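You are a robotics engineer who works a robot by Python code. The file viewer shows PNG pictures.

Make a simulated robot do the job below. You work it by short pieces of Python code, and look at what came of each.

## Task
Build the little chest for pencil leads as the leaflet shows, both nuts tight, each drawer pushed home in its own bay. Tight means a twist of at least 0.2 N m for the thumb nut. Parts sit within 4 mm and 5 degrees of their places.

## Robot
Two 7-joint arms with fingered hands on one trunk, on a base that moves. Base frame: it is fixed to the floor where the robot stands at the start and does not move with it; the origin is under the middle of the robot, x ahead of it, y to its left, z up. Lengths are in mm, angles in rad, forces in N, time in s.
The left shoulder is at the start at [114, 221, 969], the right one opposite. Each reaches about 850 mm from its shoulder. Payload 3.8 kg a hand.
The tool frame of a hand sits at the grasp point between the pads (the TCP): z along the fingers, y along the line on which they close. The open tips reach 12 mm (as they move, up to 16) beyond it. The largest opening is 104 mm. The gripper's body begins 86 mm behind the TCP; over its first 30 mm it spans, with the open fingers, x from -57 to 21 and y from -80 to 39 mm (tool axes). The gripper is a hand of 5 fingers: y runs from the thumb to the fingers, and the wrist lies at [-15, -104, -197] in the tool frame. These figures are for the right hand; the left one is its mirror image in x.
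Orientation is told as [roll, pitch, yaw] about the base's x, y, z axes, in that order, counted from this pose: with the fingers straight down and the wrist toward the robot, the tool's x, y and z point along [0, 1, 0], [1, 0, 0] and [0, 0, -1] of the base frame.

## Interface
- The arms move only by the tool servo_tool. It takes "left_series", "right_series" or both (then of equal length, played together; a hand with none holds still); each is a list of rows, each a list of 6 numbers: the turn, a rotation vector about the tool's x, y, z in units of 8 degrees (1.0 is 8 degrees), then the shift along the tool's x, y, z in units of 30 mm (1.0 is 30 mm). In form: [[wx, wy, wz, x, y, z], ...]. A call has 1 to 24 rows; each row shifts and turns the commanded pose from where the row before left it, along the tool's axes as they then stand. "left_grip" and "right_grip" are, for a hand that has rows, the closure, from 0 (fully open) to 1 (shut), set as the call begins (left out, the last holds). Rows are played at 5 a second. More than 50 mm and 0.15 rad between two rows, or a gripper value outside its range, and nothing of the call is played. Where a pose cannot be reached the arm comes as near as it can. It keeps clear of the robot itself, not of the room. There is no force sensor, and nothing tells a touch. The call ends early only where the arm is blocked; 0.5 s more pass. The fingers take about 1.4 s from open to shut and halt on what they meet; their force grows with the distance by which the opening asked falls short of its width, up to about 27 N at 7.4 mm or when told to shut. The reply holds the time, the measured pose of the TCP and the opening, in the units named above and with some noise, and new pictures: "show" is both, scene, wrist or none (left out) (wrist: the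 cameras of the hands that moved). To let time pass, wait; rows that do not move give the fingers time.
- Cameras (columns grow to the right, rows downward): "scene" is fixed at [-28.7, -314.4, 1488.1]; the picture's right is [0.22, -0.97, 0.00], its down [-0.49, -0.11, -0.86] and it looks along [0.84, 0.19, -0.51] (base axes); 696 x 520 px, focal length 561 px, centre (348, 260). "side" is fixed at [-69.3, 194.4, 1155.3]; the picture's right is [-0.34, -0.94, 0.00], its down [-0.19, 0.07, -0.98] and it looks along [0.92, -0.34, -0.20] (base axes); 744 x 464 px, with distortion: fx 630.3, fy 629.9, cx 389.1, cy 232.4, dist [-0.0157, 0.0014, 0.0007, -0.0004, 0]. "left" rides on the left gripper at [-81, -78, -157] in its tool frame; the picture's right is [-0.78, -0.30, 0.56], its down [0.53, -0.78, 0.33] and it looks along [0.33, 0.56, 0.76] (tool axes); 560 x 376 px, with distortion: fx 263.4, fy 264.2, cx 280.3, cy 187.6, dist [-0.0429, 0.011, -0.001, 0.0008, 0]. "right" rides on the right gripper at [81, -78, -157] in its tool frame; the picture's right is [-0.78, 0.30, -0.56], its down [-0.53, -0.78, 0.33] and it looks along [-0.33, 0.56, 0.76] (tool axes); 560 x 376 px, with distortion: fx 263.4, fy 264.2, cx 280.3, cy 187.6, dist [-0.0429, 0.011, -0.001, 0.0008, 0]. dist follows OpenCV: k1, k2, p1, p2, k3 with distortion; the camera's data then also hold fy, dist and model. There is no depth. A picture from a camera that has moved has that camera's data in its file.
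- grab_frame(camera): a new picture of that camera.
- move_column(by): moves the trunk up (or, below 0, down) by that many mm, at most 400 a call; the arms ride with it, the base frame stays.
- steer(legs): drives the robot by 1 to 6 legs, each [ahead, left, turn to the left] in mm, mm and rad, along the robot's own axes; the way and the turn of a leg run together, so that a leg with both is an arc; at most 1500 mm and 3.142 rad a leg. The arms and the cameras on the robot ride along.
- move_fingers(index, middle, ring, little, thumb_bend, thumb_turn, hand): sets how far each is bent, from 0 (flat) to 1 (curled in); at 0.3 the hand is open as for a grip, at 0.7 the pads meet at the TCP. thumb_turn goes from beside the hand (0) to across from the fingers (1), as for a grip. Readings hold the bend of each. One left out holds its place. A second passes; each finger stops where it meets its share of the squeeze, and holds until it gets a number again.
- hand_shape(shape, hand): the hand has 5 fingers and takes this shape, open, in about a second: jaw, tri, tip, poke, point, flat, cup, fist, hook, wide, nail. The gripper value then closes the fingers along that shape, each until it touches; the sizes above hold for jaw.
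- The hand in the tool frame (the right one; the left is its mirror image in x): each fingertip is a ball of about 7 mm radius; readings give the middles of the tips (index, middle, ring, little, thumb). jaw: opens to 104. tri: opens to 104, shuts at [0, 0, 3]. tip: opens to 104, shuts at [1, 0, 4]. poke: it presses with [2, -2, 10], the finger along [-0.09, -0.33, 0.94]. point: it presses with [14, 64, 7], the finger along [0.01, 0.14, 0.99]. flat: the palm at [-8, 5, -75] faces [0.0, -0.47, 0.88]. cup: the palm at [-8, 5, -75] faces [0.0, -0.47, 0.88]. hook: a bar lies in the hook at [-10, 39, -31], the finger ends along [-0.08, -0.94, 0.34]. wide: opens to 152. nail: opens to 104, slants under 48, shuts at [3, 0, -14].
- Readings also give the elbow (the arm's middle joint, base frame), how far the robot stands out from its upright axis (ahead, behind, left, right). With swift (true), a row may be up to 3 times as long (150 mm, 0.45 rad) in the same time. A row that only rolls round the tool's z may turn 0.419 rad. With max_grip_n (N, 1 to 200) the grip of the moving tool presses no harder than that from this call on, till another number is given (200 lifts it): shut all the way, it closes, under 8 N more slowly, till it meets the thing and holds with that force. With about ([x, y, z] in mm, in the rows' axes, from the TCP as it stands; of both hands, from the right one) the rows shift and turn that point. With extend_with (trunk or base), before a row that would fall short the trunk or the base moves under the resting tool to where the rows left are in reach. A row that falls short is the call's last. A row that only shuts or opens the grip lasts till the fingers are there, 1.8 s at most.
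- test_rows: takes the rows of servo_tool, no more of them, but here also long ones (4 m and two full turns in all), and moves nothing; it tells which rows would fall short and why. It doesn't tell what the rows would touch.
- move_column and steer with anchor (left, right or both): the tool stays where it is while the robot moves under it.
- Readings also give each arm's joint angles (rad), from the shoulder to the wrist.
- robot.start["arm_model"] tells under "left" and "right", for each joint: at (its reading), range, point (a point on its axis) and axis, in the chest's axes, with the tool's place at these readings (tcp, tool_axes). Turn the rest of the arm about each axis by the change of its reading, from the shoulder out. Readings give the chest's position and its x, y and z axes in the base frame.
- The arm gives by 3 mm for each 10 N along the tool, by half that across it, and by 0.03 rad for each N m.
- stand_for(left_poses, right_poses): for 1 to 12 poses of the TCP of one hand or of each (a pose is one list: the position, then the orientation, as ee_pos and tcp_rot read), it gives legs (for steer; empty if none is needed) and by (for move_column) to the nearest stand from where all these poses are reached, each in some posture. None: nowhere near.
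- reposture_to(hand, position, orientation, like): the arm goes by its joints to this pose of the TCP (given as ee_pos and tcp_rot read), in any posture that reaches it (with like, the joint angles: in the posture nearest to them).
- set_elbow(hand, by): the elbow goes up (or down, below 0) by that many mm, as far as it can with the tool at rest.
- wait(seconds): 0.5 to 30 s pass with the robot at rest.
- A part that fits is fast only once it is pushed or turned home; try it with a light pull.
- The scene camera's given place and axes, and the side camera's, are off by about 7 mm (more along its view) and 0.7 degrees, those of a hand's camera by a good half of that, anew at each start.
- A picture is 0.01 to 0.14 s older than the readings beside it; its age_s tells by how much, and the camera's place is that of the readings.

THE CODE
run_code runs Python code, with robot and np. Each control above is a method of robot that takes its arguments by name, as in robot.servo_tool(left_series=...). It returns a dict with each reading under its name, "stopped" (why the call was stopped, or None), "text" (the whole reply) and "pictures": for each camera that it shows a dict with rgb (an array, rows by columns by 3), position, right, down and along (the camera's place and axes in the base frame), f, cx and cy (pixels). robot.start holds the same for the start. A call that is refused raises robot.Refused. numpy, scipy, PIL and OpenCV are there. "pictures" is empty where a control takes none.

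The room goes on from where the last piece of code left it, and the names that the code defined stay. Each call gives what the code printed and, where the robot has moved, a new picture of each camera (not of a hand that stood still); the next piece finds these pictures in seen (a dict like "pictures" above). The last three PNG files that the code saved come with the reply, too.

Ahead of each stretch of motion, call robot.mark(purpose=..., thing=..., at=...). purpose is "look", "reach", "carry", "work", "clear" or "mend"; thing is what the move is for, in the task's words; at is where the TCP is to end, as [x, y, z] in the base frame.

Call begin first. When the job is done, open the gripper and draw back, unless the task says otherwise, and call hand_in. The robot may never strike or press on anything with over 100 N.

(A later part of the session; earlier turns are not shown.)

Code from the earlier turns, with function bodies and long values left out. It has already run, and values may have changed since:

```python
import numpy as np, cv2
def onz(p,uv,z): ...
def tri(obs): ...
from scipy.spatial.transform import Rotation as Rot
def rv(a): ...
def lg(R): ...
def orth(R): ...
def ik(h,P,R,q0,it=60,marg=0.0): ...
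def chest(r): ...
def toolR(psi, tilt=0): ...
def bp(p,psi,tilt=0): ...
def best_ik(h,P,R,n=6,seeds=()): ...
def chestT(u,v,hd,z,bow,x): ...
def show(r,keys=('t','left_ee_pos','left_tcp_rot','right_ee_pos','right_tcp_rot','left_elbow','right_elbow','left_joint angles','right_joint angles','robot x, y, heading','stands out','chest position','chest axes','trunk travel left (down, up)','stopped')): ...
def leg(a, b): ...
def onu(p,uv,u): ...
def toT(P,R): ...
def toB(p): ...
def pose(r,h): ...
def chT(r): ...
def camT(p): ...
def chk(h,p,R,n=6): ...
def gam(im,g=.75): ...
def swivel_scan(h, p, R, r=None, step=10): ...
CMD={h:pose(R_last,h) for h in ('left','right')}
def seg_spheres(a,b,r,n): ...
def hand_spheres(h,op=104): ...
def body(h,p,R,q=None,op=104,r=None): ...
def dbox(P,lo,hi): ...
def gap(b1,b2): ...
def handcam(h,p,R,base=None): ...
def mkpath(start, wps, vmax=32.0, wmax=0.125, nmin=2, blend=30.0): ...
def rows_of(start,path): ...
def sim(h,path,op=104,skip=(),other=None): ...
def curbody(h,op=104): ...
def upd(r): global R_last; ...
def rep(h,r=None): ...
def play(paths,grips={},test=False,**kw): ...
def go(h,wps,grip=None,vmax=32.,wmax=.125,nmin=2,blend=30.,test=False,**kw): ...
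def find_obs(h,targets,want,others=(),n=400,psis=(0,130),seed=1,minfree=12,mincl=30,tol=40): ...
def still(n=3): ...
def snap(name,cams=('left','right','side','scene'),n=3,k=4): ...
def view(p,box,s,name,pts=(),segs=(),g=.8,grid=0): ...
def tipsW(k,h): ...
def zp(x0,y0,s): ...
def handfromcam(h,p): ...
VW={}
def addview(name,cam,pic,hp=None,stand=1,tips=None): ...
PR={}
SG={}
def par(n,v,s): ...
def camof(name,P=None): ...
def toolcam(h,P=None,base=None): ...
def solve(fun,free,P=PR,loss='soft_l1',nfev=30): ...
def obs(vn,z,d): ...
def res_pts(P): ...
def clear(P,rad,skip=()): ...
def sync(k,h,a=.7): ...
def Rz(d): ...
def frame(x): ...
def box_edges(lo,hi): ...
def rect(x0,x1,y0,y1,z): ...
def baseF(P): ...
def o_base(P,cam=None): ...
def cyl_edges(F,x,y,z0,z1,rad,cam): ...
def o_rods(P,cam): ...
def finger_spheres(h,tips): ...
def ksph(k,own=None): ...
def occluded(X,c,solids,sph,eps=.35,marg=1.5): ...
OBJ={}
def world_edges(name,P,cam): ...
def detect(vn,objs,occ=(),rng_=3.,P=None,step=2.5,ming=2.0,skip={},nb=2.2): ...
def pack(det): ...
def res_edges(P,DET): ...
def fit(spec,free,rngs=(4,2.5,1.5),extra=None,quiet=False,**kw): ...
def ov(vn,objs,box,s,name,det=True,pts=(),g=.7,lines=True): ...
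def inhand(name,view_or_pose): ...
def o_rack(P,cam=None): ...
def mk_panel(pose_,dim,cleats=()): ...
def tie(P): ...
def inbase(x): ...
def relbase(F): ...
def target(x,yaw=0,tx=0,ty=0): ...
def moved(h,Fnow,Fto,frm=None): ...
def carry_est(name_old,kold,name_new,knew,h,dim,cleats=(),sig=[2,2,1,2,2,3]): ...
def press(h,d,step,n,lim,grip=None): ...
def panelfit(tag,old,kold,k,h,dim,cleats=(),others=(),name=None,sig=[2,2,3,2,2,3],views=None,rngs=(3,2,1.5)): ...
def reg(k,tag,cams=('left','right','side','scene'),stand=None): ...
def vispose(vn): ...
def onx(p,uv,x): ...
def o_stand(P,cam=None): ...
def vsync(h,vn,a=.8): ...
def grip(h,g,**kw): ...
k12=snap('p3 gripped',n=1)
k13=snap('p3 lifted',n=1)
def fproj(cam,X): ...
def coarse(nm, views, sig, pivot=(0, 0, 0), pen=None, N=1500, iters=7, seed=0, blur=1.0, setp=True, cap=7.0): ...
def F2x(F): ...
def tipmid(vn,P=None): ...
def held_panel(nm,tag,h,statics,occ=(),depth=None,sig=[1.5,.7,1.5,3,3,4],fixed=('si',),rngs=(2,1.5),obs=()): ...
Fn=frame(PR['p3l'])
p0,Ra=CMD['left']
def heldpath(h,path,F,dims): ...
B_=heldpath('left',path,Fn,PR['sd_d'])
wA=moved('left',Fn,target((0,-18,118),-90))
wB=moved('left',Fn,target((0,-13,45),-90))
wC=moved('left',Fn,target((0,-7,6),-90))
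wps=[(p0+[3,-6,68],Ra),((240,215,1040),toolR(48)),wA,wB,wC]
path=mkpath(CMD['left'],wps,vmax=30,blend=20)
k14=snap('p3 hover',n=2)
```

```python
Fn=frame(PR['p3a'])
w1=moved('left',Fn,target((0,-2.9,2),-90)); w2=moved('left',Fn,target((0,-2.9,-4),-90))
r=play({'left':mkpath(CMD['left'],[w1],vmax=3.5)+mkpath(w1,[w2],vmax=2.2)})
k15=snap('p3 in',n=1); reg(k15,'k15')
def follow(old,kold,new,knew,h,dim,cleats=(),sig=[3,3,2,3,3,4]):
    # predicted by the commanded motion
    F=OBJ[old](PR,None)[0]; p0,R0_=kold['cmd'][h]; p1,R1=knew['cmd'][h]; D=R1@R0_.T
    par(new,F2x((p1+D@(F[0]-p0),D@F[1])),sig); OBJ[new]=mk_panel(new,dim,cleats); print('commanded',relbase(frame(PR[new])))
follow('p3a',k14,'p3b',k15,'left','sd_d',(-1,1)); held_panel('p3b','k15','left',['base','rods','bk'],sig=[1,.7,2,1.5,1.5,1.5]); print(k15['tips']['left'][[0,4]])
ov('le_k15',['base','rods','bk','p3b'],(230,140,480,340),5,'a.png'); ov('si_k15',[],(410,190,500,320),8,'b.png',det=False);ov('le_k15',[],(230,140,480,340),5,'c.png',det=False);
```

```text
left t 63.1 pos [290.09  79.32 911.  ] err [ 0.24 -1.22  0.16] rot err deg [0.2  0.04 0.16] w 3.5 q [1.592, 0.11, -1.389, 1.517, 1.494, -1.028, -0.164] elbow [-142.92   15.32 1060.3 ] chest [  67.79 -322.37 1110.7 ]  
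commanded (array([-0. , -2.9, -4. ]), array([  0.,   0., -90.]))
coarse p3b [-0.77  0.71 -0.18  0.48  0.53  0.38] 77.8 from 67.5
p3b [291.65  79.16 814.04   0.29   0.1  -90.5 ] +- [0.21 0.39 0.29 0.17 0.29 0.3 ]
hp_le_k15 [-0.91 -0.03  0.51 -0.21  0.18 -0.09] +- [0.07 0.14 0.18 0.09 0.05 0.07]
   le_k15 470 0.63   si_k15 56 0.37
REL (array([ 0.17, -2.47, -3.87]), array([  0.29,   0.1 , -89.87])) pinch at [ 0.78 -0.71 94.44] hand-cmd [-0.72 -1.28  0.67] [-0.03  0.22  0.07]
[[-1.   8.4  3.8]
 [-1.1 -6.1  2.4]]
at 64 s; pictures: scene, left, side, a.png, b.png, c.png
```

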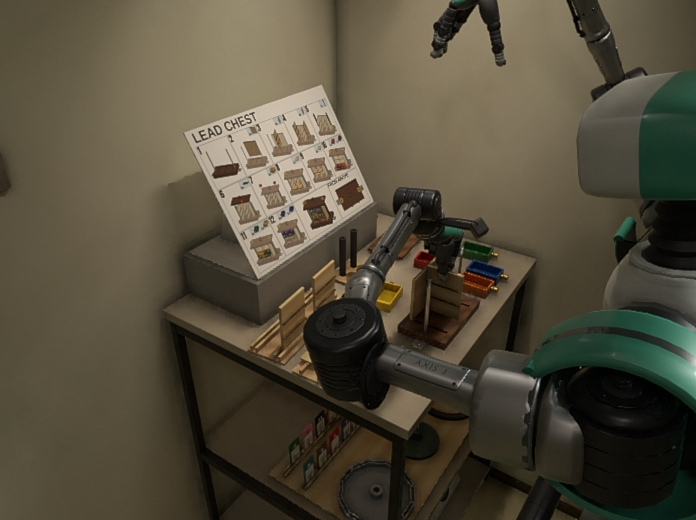

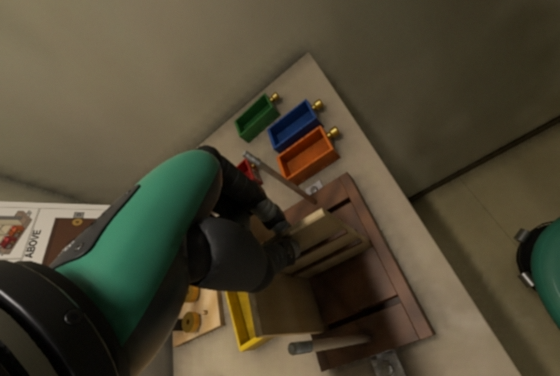

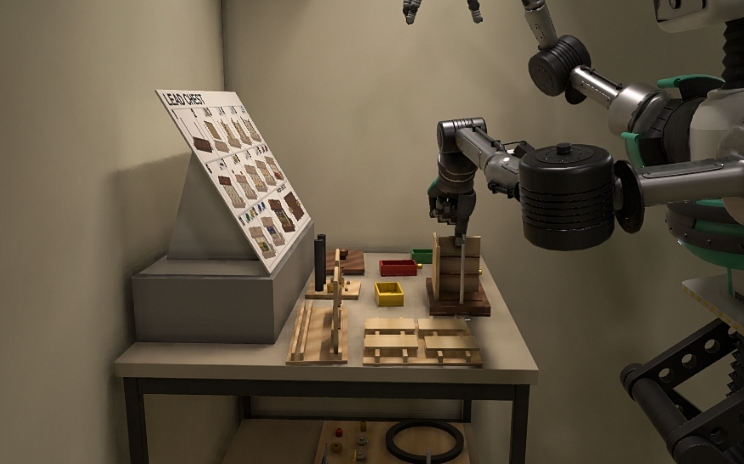

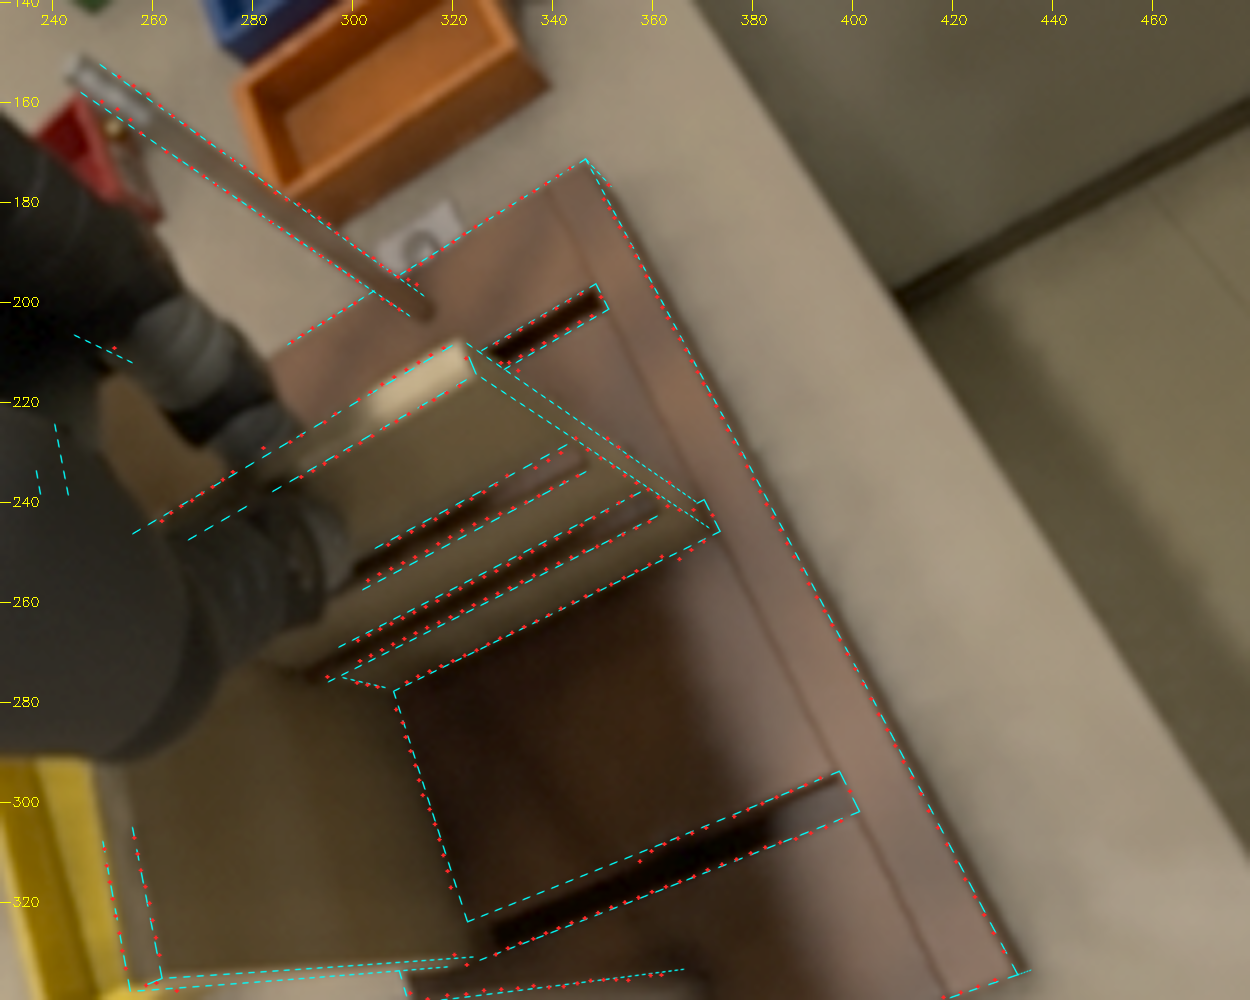

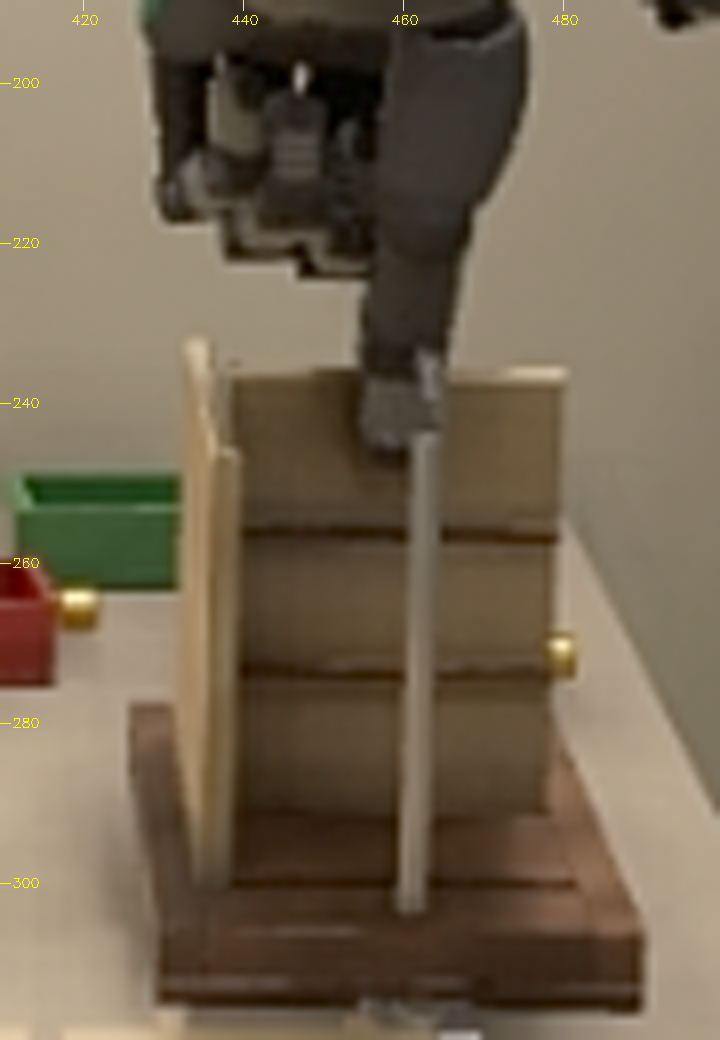

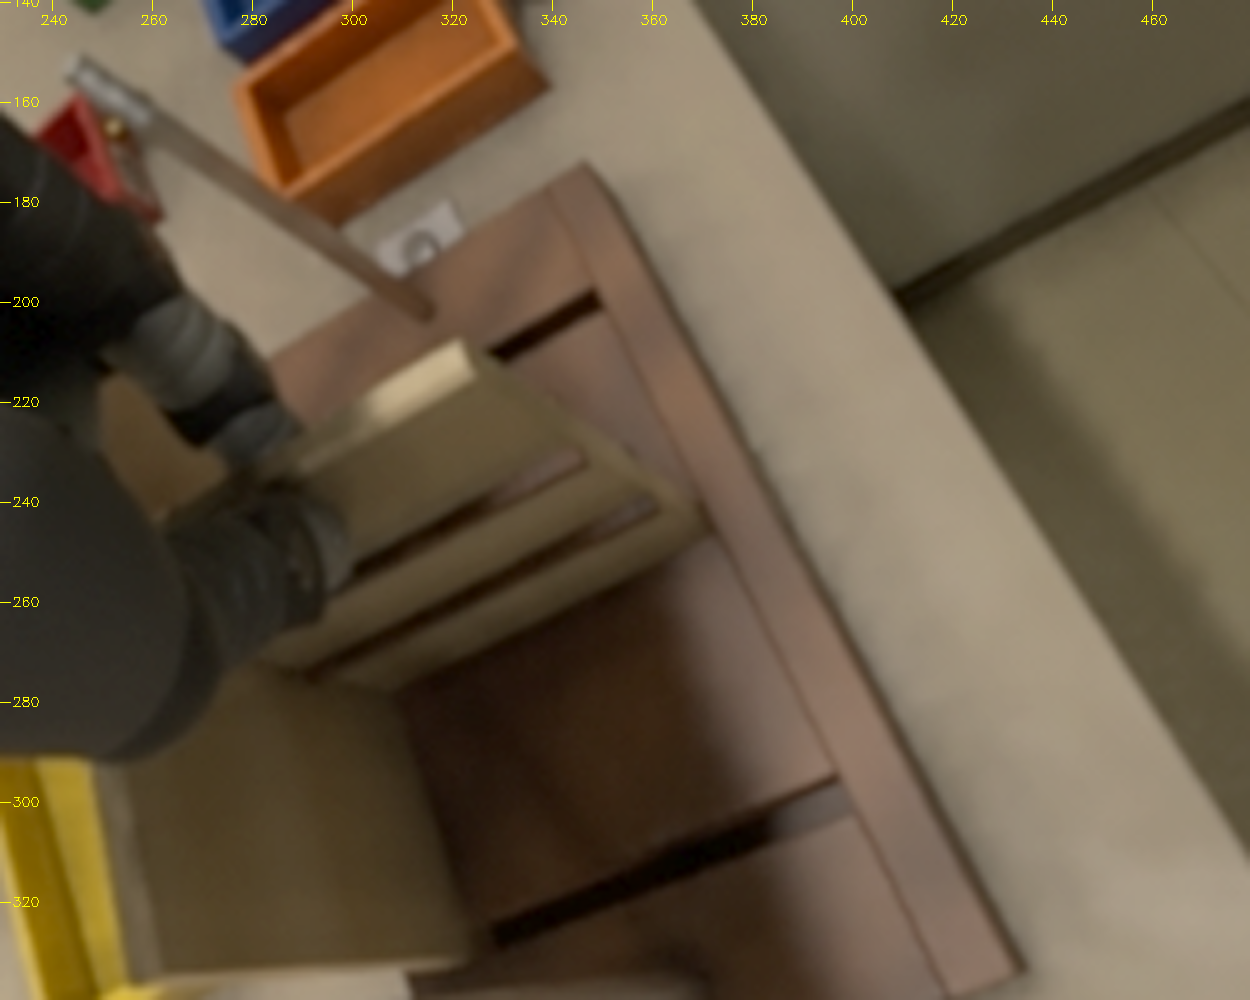

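```python
robot.mark(purpose='work',thing='divider',at=toB(CMD['left'][0]+[0,0,-7]))
p,R=CMD['left']; r=go('left',[(p+[0,0,-9],R)],vmax=3)
k16=snap('p3 home',n=1); reg(k16,'k16')
follow('p3b',k15,'dv',k16,'left','sd_d',(-1,1)); held_panel('dv','k16','left',['base','rods','bk'],sig=[1,.7,2,1.5,1.5,1.5]); print(k16['tips']['left'][[0,4]])
ov('si_k16',['dv','bk'],(410,190,500,320),8,'b.png',det=False);
```

```text
left t 64.9 pos [289.65  79.36 903.6 ] err [-0.21 -1.18  1.76] rot err deg [ 0.2  -0.07  0.16] w 3.6 q [1.58, 0.11, -1.396, 1.515, 1.484, -1.016, -0.169] elbow [-141.29   17.53 1053.8 ] chest [  67.49 -322.7  1110.8 ]  
commanded (array([  0.17,  -2.47, -12.87]), array([  0.29,   0.1 , -89.87]))
coarse dv [-0.63  0.69  1.7   0.09  0.39  0.21] 74.4 from 45.9
dv [291.89  79.21 807.01   0.05   0.01 -90.53] +- [0.22 0.42 0.28 0.17 0.3  0.32]
hp_le_k16 [-0.02 -0.02  0.7  -0.05  0.19 -0.06] +- [0.07 0.14 0.18 0.09 0.05 0.07]
   le_k16 474 0.62   si_k16 55 0.4
REL (array([  0.41,  -2.41, -10.89]), array([  0.05,   0.01, -89.91])) pinch at [ 0.87 -0.81 94.25] hand-cmd [-0.18 -1.18  2.46] [0.15 0.06 0.1 ]
[[-1.   8.4  3.8]
 [-1.1 -6.1  2.4]]
at 65 s; pictures: scene, left, side, b.png
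```

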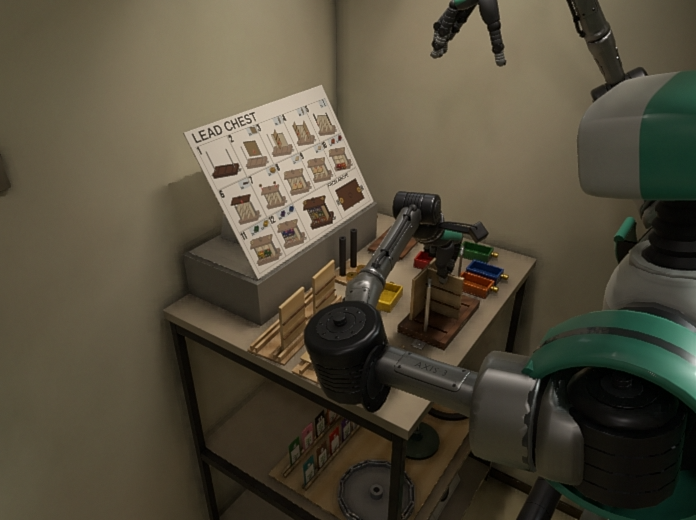

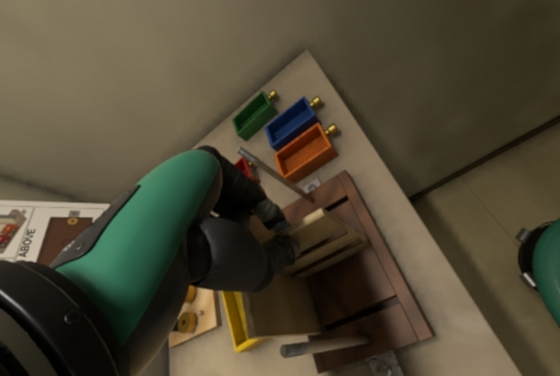

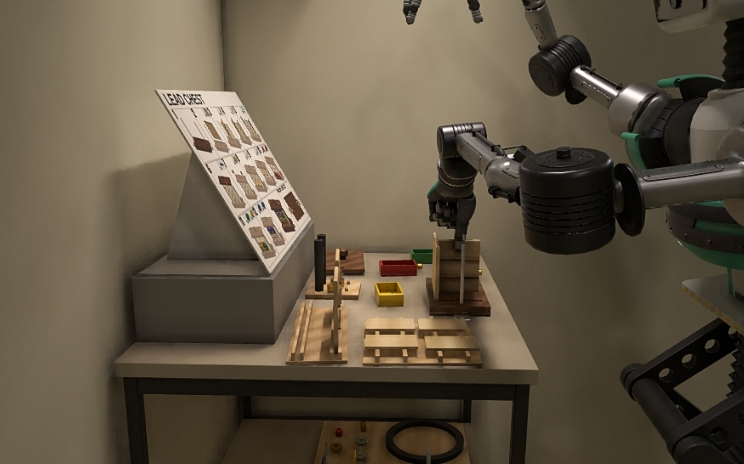

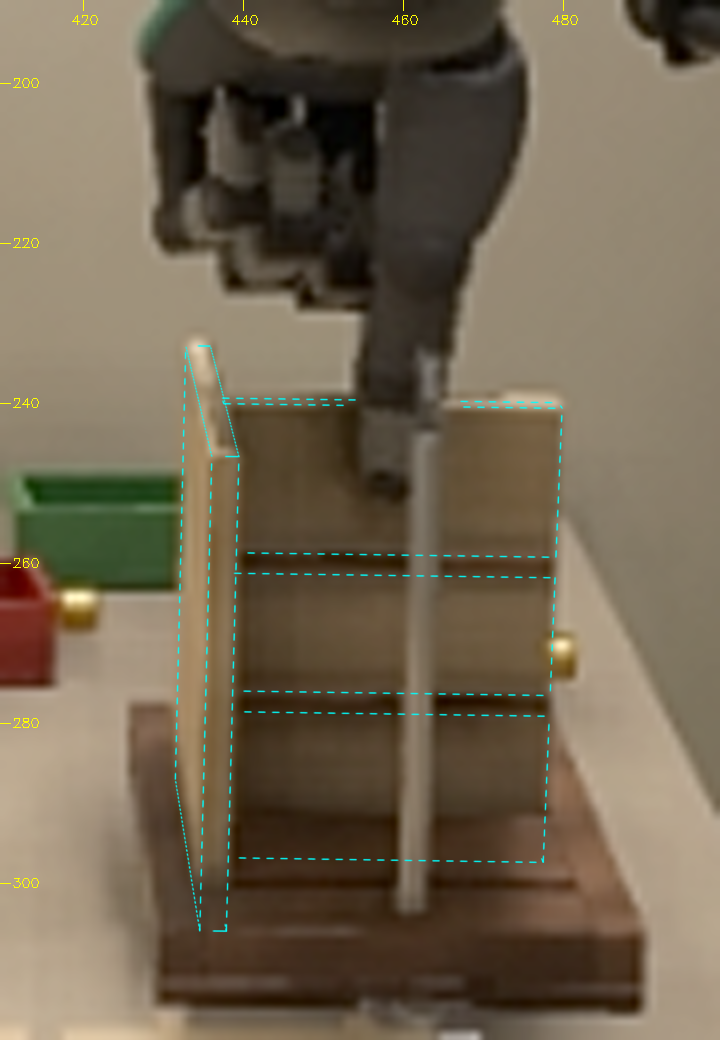

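```python
robot.mark(purpose='clear',thing='divider',at=toB((290,80,960)))
p,R=CMD['left']
r=play({'left':[(p+[0,0,1.5],R),(p+[0,0,2],R),(p+[0,0,3],R)]+mkpath((p+[0,0,3],R),[(p+[0,0,45],R)],vmax=22)},{'left':.8})
k17=snap('dv released',n=1); reg(k17,'k17')
OBJ['dv']=mk_panel('dv','sd_d',(-1,1)); SG['dv']=(PR['dv'].copy(),np.array([1,1,1,3,.3,1.]))
fit({'le_k17':(['base','rods','bk','dv'],),'si_k17':(['dv','bk'],['base','rods'])},['dv','bk','hp_le_k17'],rngs=(3,2,1.5)); print(relbase(frame(PR['dv'])),relbase(frame(PR['bk'])))
ov('le_k17',['base','rods','bk','dv'],(230,140,480,376),4,'a.png');
Rg=toolR(93.9); robot.mark(purpose='reach',thing='right side panel',at=toB((154,281,905)))
p,R=CMD['left']
path=mkpath(CMD['left'],[(p+[-15,25,22],toolR(12)),((165,262,955),toolR(88)),((154,281.3,935),Rg),((154,281.3,905),Rg)],vmax=30,blend=16); print(len(path),sim('left',path,20,other=curbody('right'),skip=('rack',)))
r=play({'left':path})
k18=snap('at p2',n=1); reg(k18,'k18')
fit({'le_k18':(['p1','p2'],['rack'])},['hp_le_k18'],rngs=(4,2,1.5)); p,R=vispose('le_k18'); F=frame(PR['p2']); print(p-CMD['left'][0],np.degrees(lg(R@CMD['left'][1].T)),'mid in panel',F[1].T@(tipmid('le_k18')-F[0]))
ov('le_k18',['p1','p2'],(180,100,480,376),4,'b.png');
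```

```text
left t 67.1 pos [289.95  80.55 947.1 ] err [0.1  0.   0.26] rot err deg [0.14 0.16 0.1 ] w 22.8 q [1.648, 0.101, -1.351, 1.51, 1.539, -1.077, -0.152] elbow [-139.04   17.52 1079.5 ] chest [  67.7  -322.41 1111.1 ]  
dv [291.79  79.48 807.32   0.14  -0.07 -91.24] +- [0.24 0.33 0.29 0.2  0.23 0.28]
bk [292.91 119.42 808.2    0.29   0.23  -0.35] +- [0.35 0.42 0.58 0.36 0.2  0.15]
hp_le_k17 [-0.55 -0.34 -1.36  0.11 -0.08 -0.3 ] +- [0.12 0.22 0.31 0.11 0.07 0.08]
   le_k17 500 0.76   si_k17 108 0.4
(array([  0.31,  -2.14, -10.59]), array([  0.14,  -0.07, -90.61])) (array([ 0.99, 37.81, -9.71]), array([0.29, 0.23, 0.28]))
16 ({'stand': 50, 'rodL': 38, 'rodR': 44, 'leaflet': 53}, np.float64(0.0), array([ 1.77,  0.11, -1.59,  1.24,  0.97, -1.36,  1.3 ]))
left t 71.2 pos [154.   281.99 906.3 ] err [-0.    0.69  1.3 ] rot err deg [ 0.23 -0.04  0.17] w 22.8 q [1.765, 0.113, -1.578, 1.237, 0.951, -1.367, 1.306] elbow [-144.37   19.79 1105.  ] chest [  67.52 -322.8  1112.2 ]  
hp_le_k18 [ 1.32 -0.93 -0.59  0.04 -0.01 -0.05] +- [0.19 0.21 0.47 0.1  0.13 0.12]
   le_k18 201 0.47
[ 1.45 -0.3   0.66] [ 0.27 -0.05  0.12] mid in panel [-19.83  -1.45  94.62]
at 72 s; pictures: scene, left, side, a.png, b.png
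```

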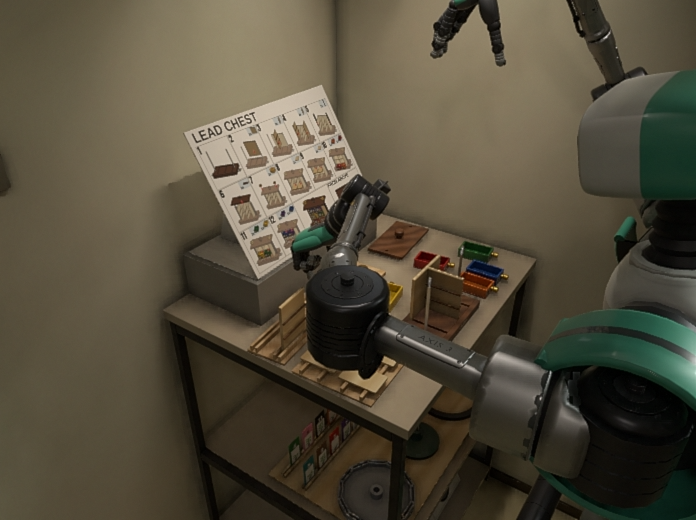

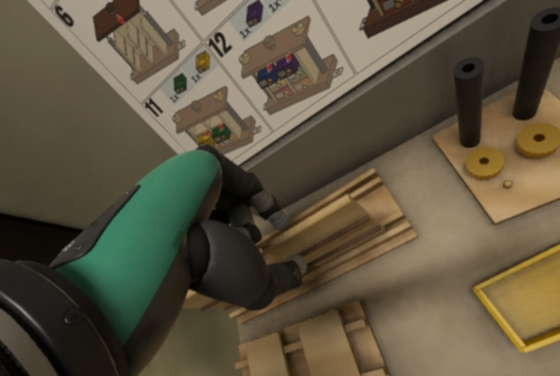

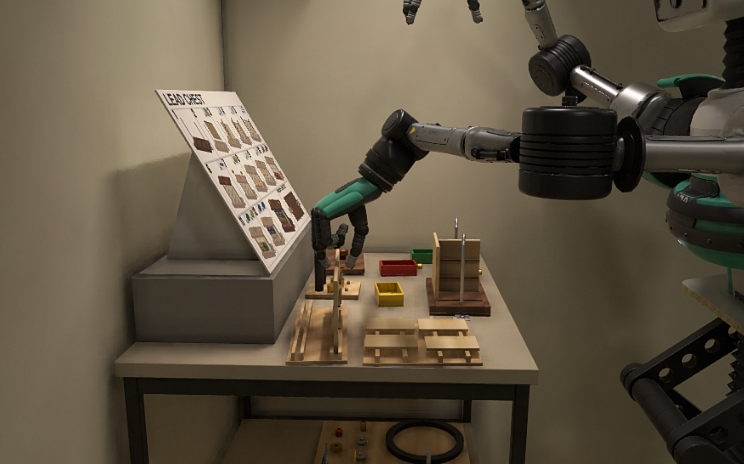

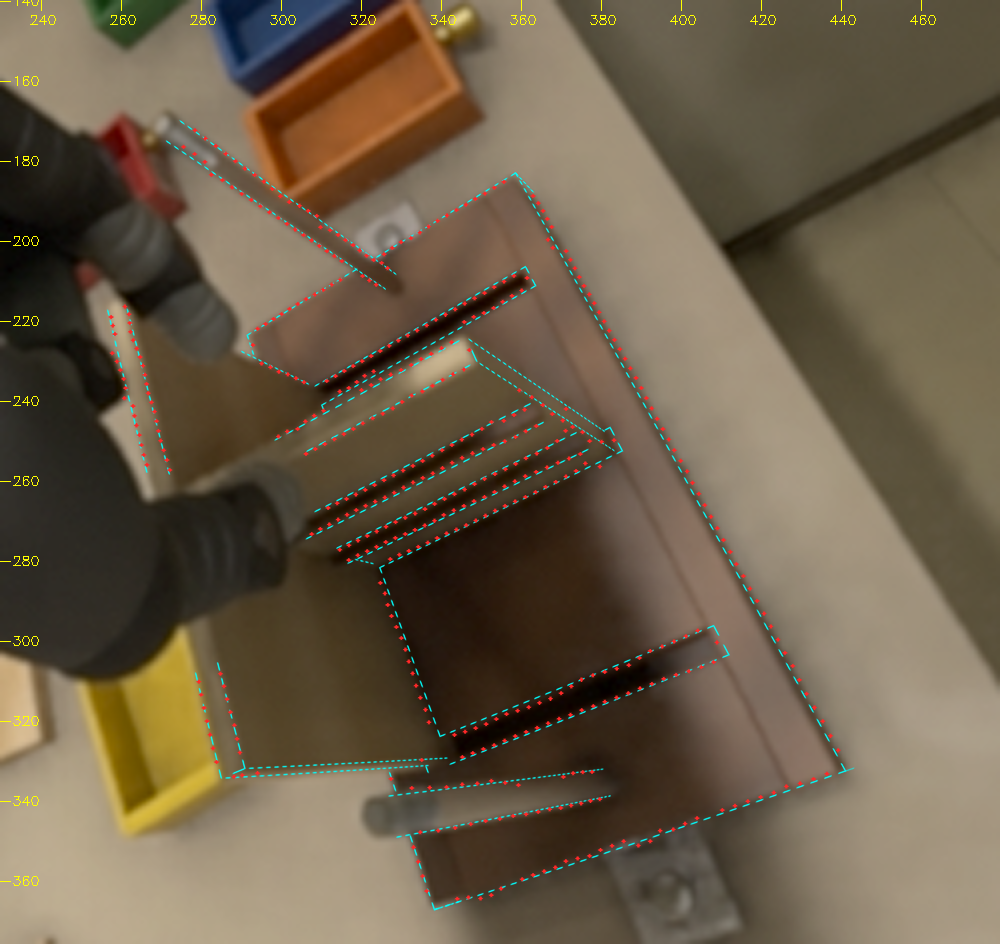

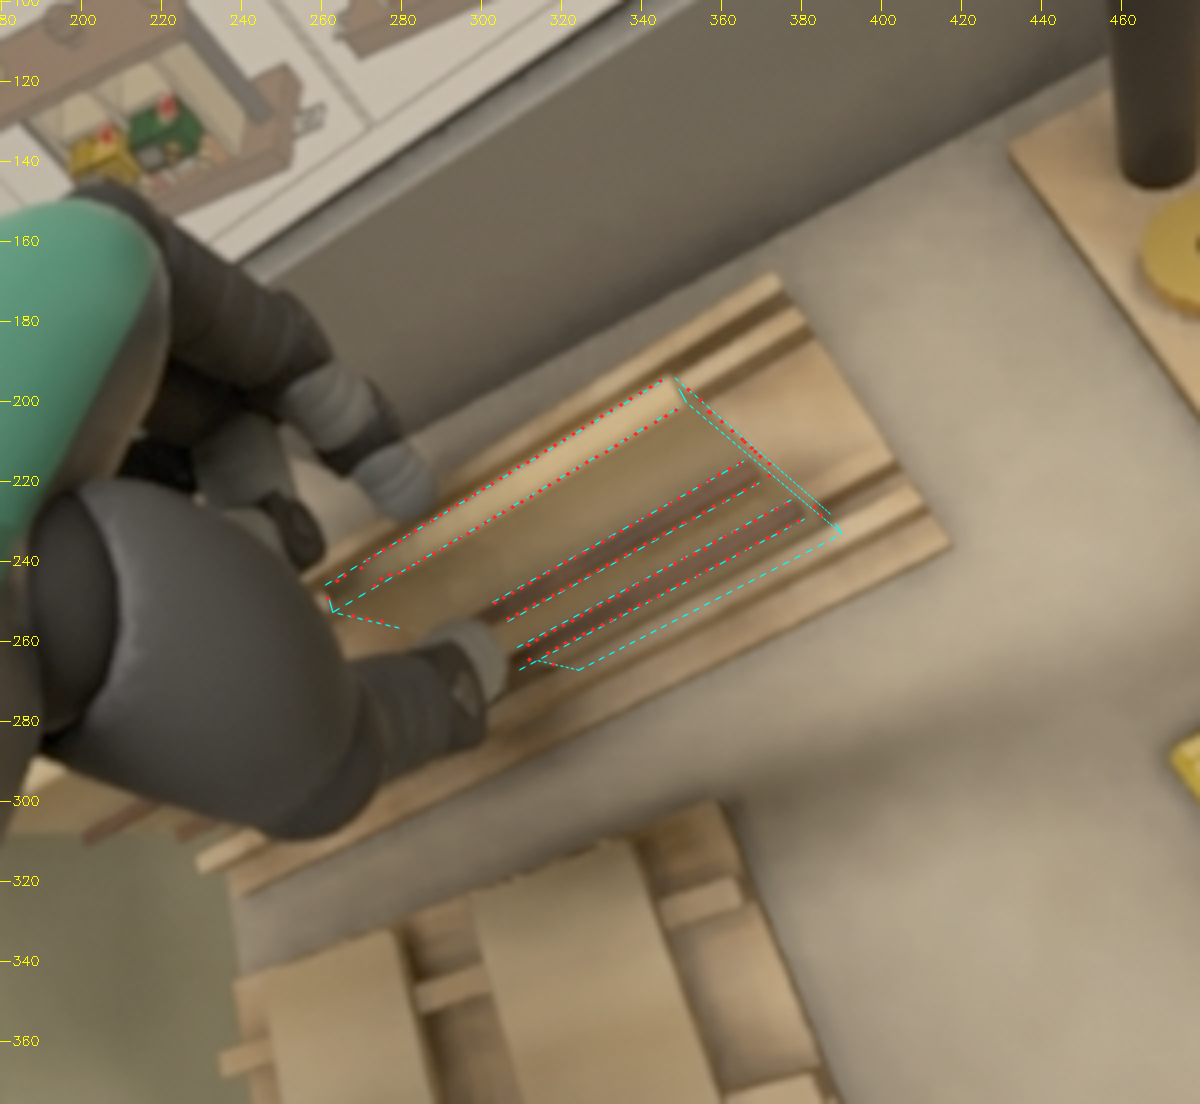

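```python
r=grip('left',1.0)
k19=snap('p2 gripped',n=1,cams=('left','side')); reg(k19,'k19')
robot.mark(purpose='carry',thing='right side panel',at=toB((343,99,905)))
p0,Ra=CMD['left']
r=go('left',[(p0+[0,0,50],Ra)],vmax=16)
k20=snap('p2 lifted',n=1,cams=('left','side')); reg(k20,'k20')
follow('p2',k19,'p2l',k20,'left','sd_d',(-1,)); held_panel('p2l','k20','left',['p1'],['rack'],sig=[1.5,.7,1.5,3,5,4]); print(k20['tips']['left'][[0,4]])
ov('le_k20',['p1','p2l'],(180,100,480,376),4,'a.png'); ov('si_k20',['p2l'],(290,190,390,330),8,'b.png');
```

```text
grip 0.6 [ -2.5   5.6   4.3   8.8  -4.2 -51.6   5.2  -7.8   2. ] 
left t 75.5 pos [153.65 281.22 957.1 ] err [-0.35 -0.08  2.1 ] rot err deg [ 0.23 -0.04  0.17] w 0.0 q [1.852, 0.115, -1.538, 1.236, 1.025, -1.426, 1.262] elbow [-146.22   15.58 1128.9 ] chest [  67.58 -321.81 1110.4 ]  
commanded (array([-118.7 ,  201.08,   39.54]), array([0.27, 0.01, 4.53]))
coarse p2l [ 1.11 -0.08 -1.88  3.97  0.12  4.49] 54.7 from 46.8
p2l [174.97 289.99 855.25   4.06   0.76   8.61] +- [0.68 0.27 0.81 0.17 0.98 0.35]
hp_le_k20 [-0.38 -0.12  0.08 -0.12  0.06 -0.07] +- [0.6  0.31 0.76 0.13 0.14 0.14]
   le_k20 126 1.33   si_k20 31 1.03
REL (array([-118.81,  207.07,   37.34]), array([4.06, 0.76, 9.26])) pinch at [-24.62   0.21  98.44] hand-cmd [-0.8  -0.17  2.03] [0.11 0.02 0.09]
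[[-2.5  5.6  4.3]
 [ 3.2 -8.2  2.2]]
at 76 s; pictures: scene, left, side, a.png, b.png
```

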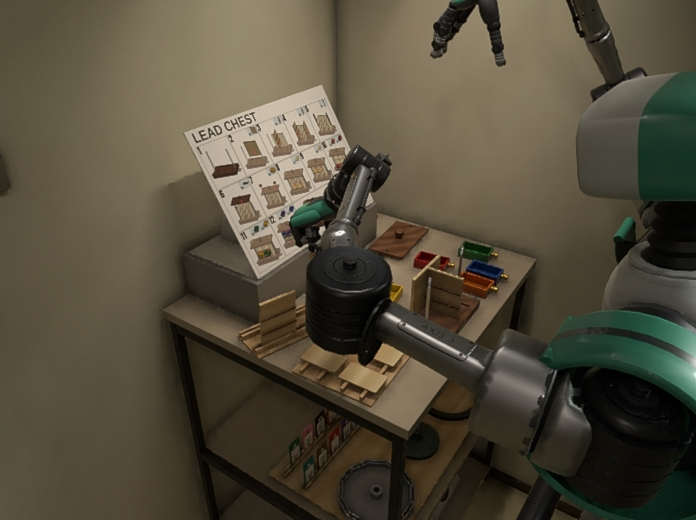

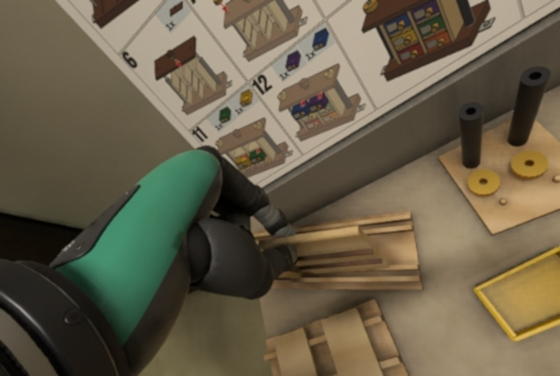

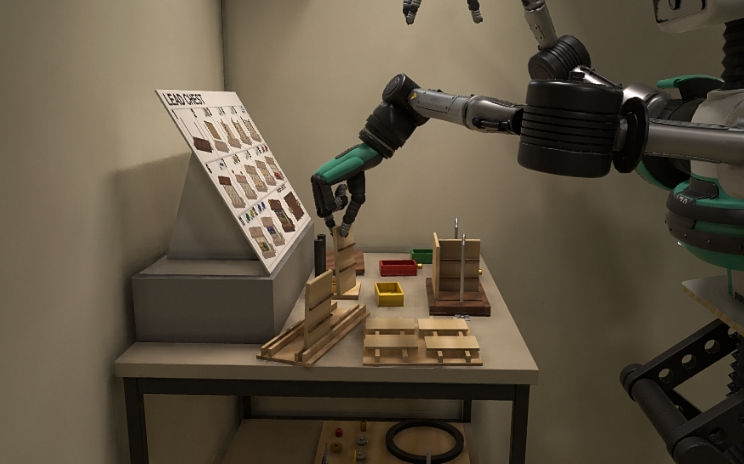

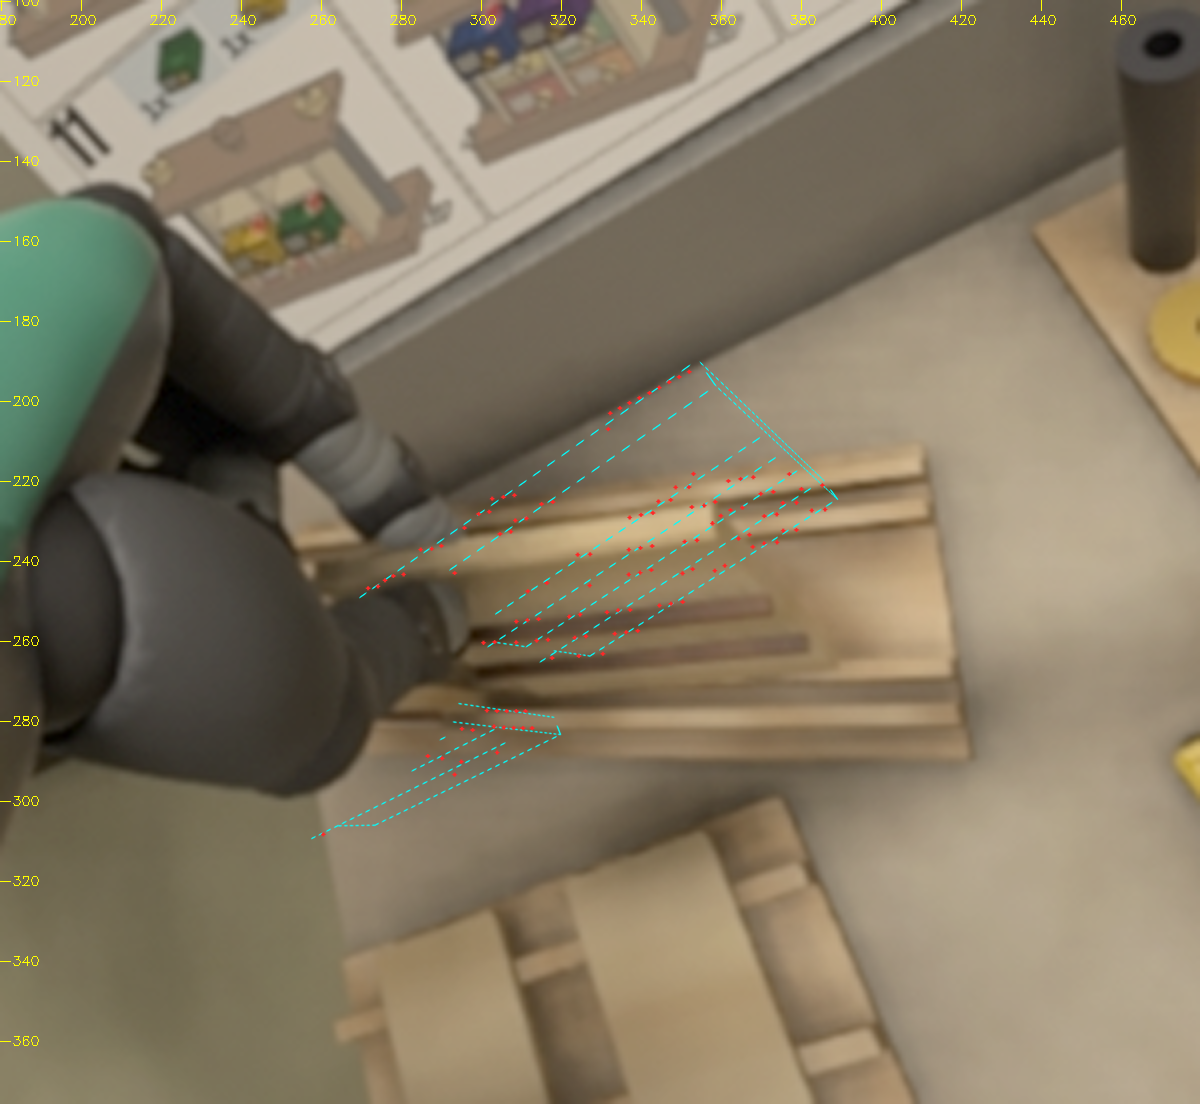

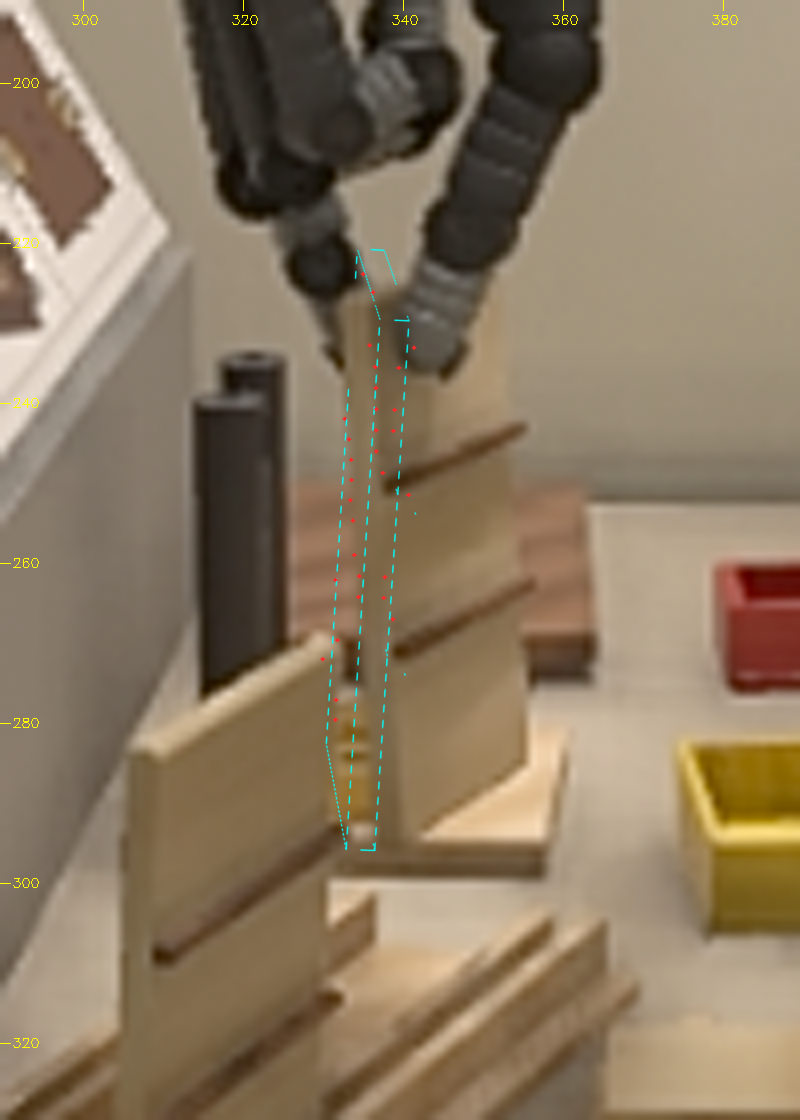

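```python
k21=snap('p2 lifted2',n=2); reg(k21,'k21'); print(k19['tips']['left'][[0,4]],k21['tips']['left'][[0,4]])
z2=zp(290,190,8); z_=zp(180,100,4); lc=camof('le_k21'); sdc=camof('si_k21')
print('rack FR,BR now',onz(lc,z_(972,757),807),onz(lc,z_(922,446),807)); l18=camof('le_k18'); print('before',onz(l18,z_(953,545),807),onz(l18,z_(777,271),807))
print('p1 top',onz(sdc,z2(147,750),912.3),onz(sdc,z2(325,635),912.3))
print('held TR',tri([(lc,z_(714,520)),(sdc,z2(497,255))]))
view(k19['left'],(180,100,480,376),3,'a.png'); view(camof('sc_k21'),(220,260,400,400),6,'b.png',grid=20); view(sdc,(245,215,380,375),7,'c.png',grid=20);
```

```text
[[-2.5  5.6  4.3]
 [ 5.2 -7.8  2. ]] [[ -4.1 -10.   -3.2]
 [-17.3  17.7 -10.4]]
rack FR,BR now [208.79 234.1  807.  ] [234.36 311.52 807.  ]
before [232.91 271.5  807.  ] [227.62 353.9  807.  ]
p1 top [ 16.56 308.36 912.3 ] [ 89.5  285.75 912.3 ]
held TR (array([206.59, 263.63, 960.33]), [1.6, 1.6])
at 77 s; pictures: scene, left, side, a.png, b.png, c.png
```

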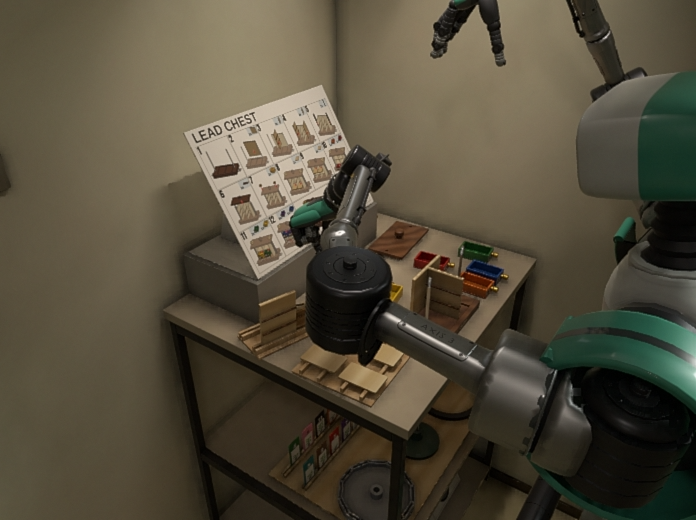

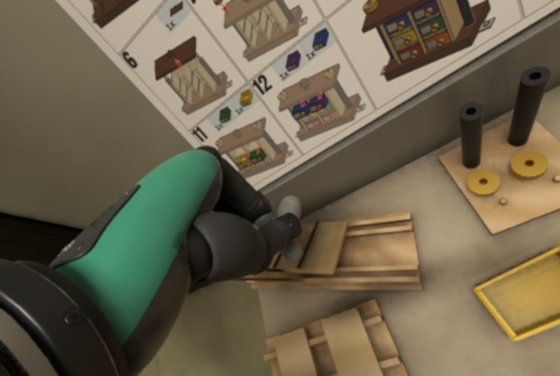

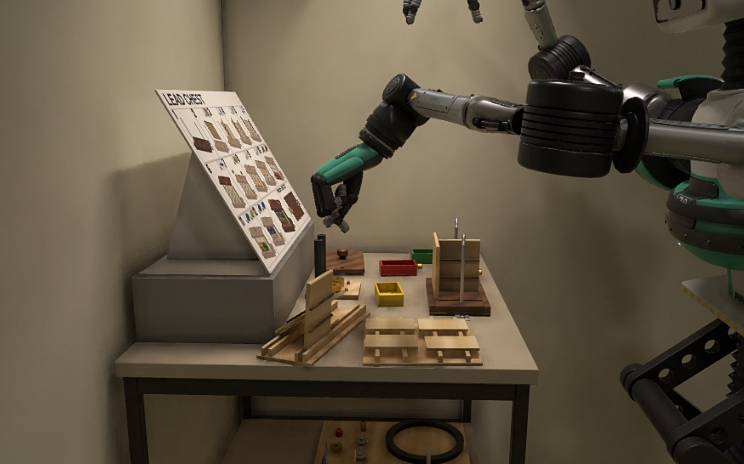

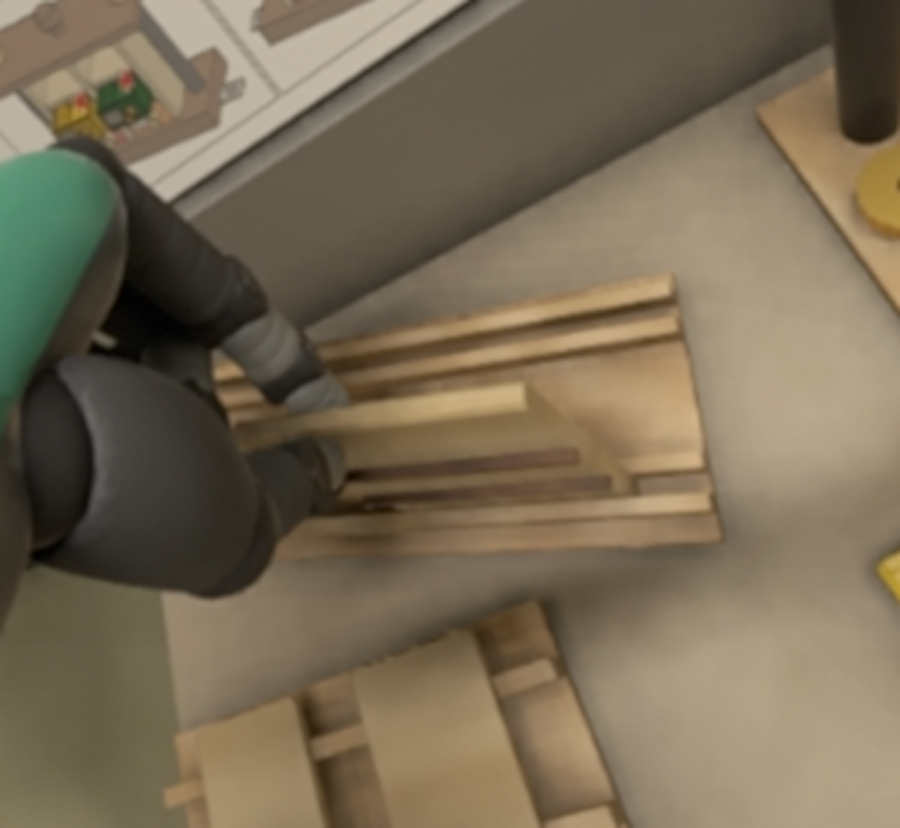

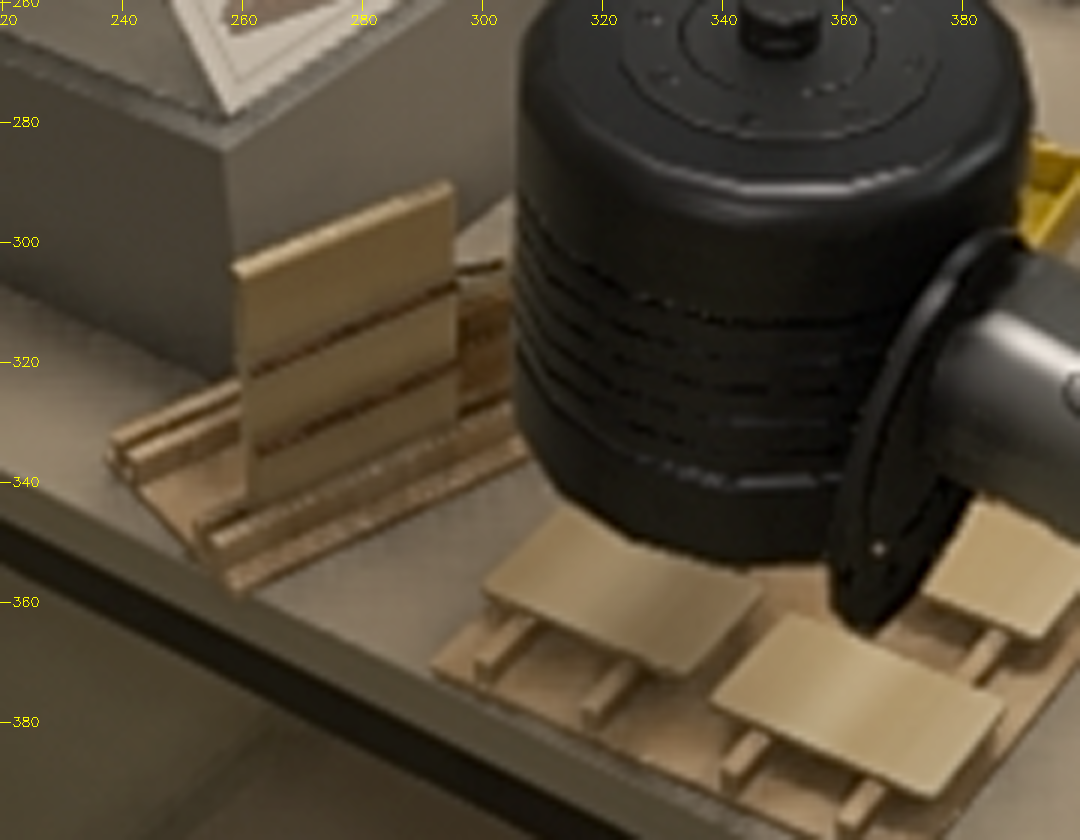

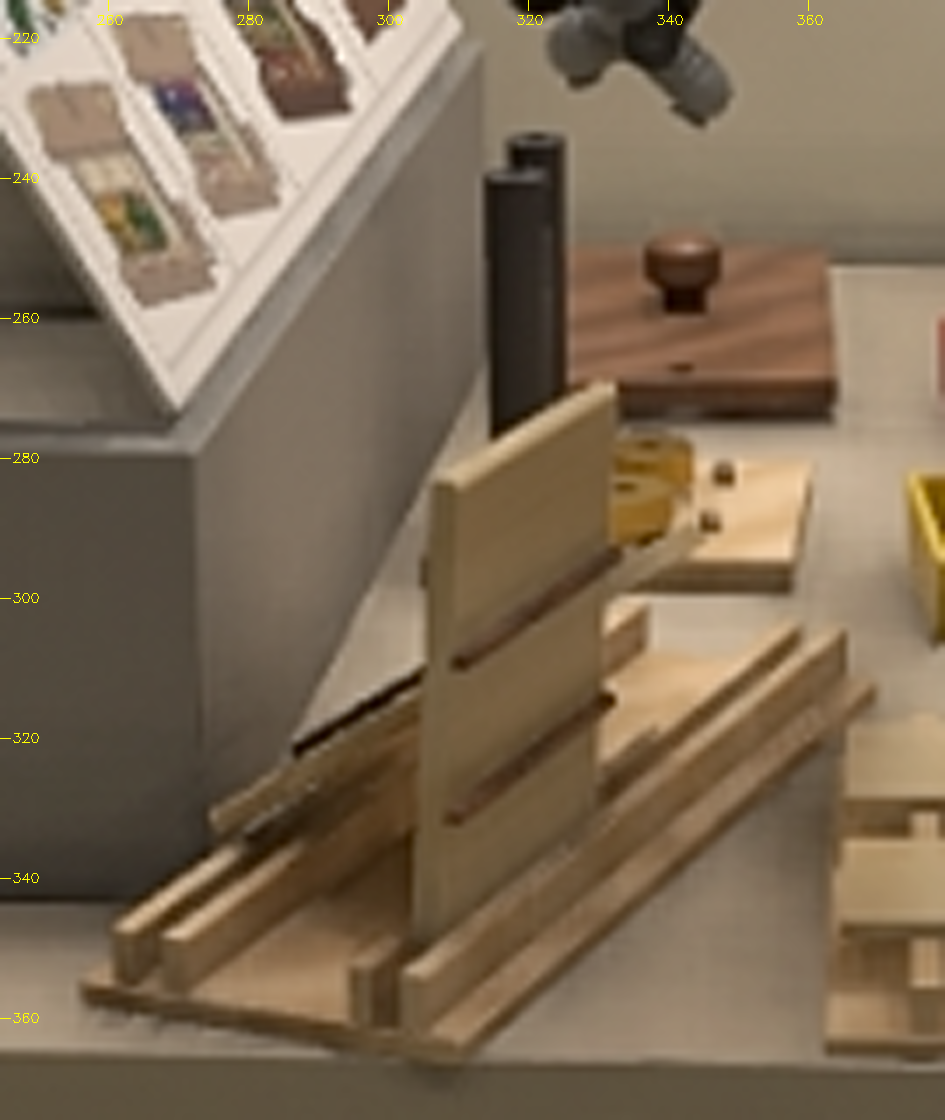

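```python
view(camof('le_k21'),(230,180,440,310),6,'a.png',grid=20); view(camof('ri_k21'),(10,90,180,220),7,'b.png',grid=20); view(camof('si_k21'),(260,265,375,365),10,'c.png',grid=20);
```

```text
at 77 s; pictures: a.png, b.png, c.png
```

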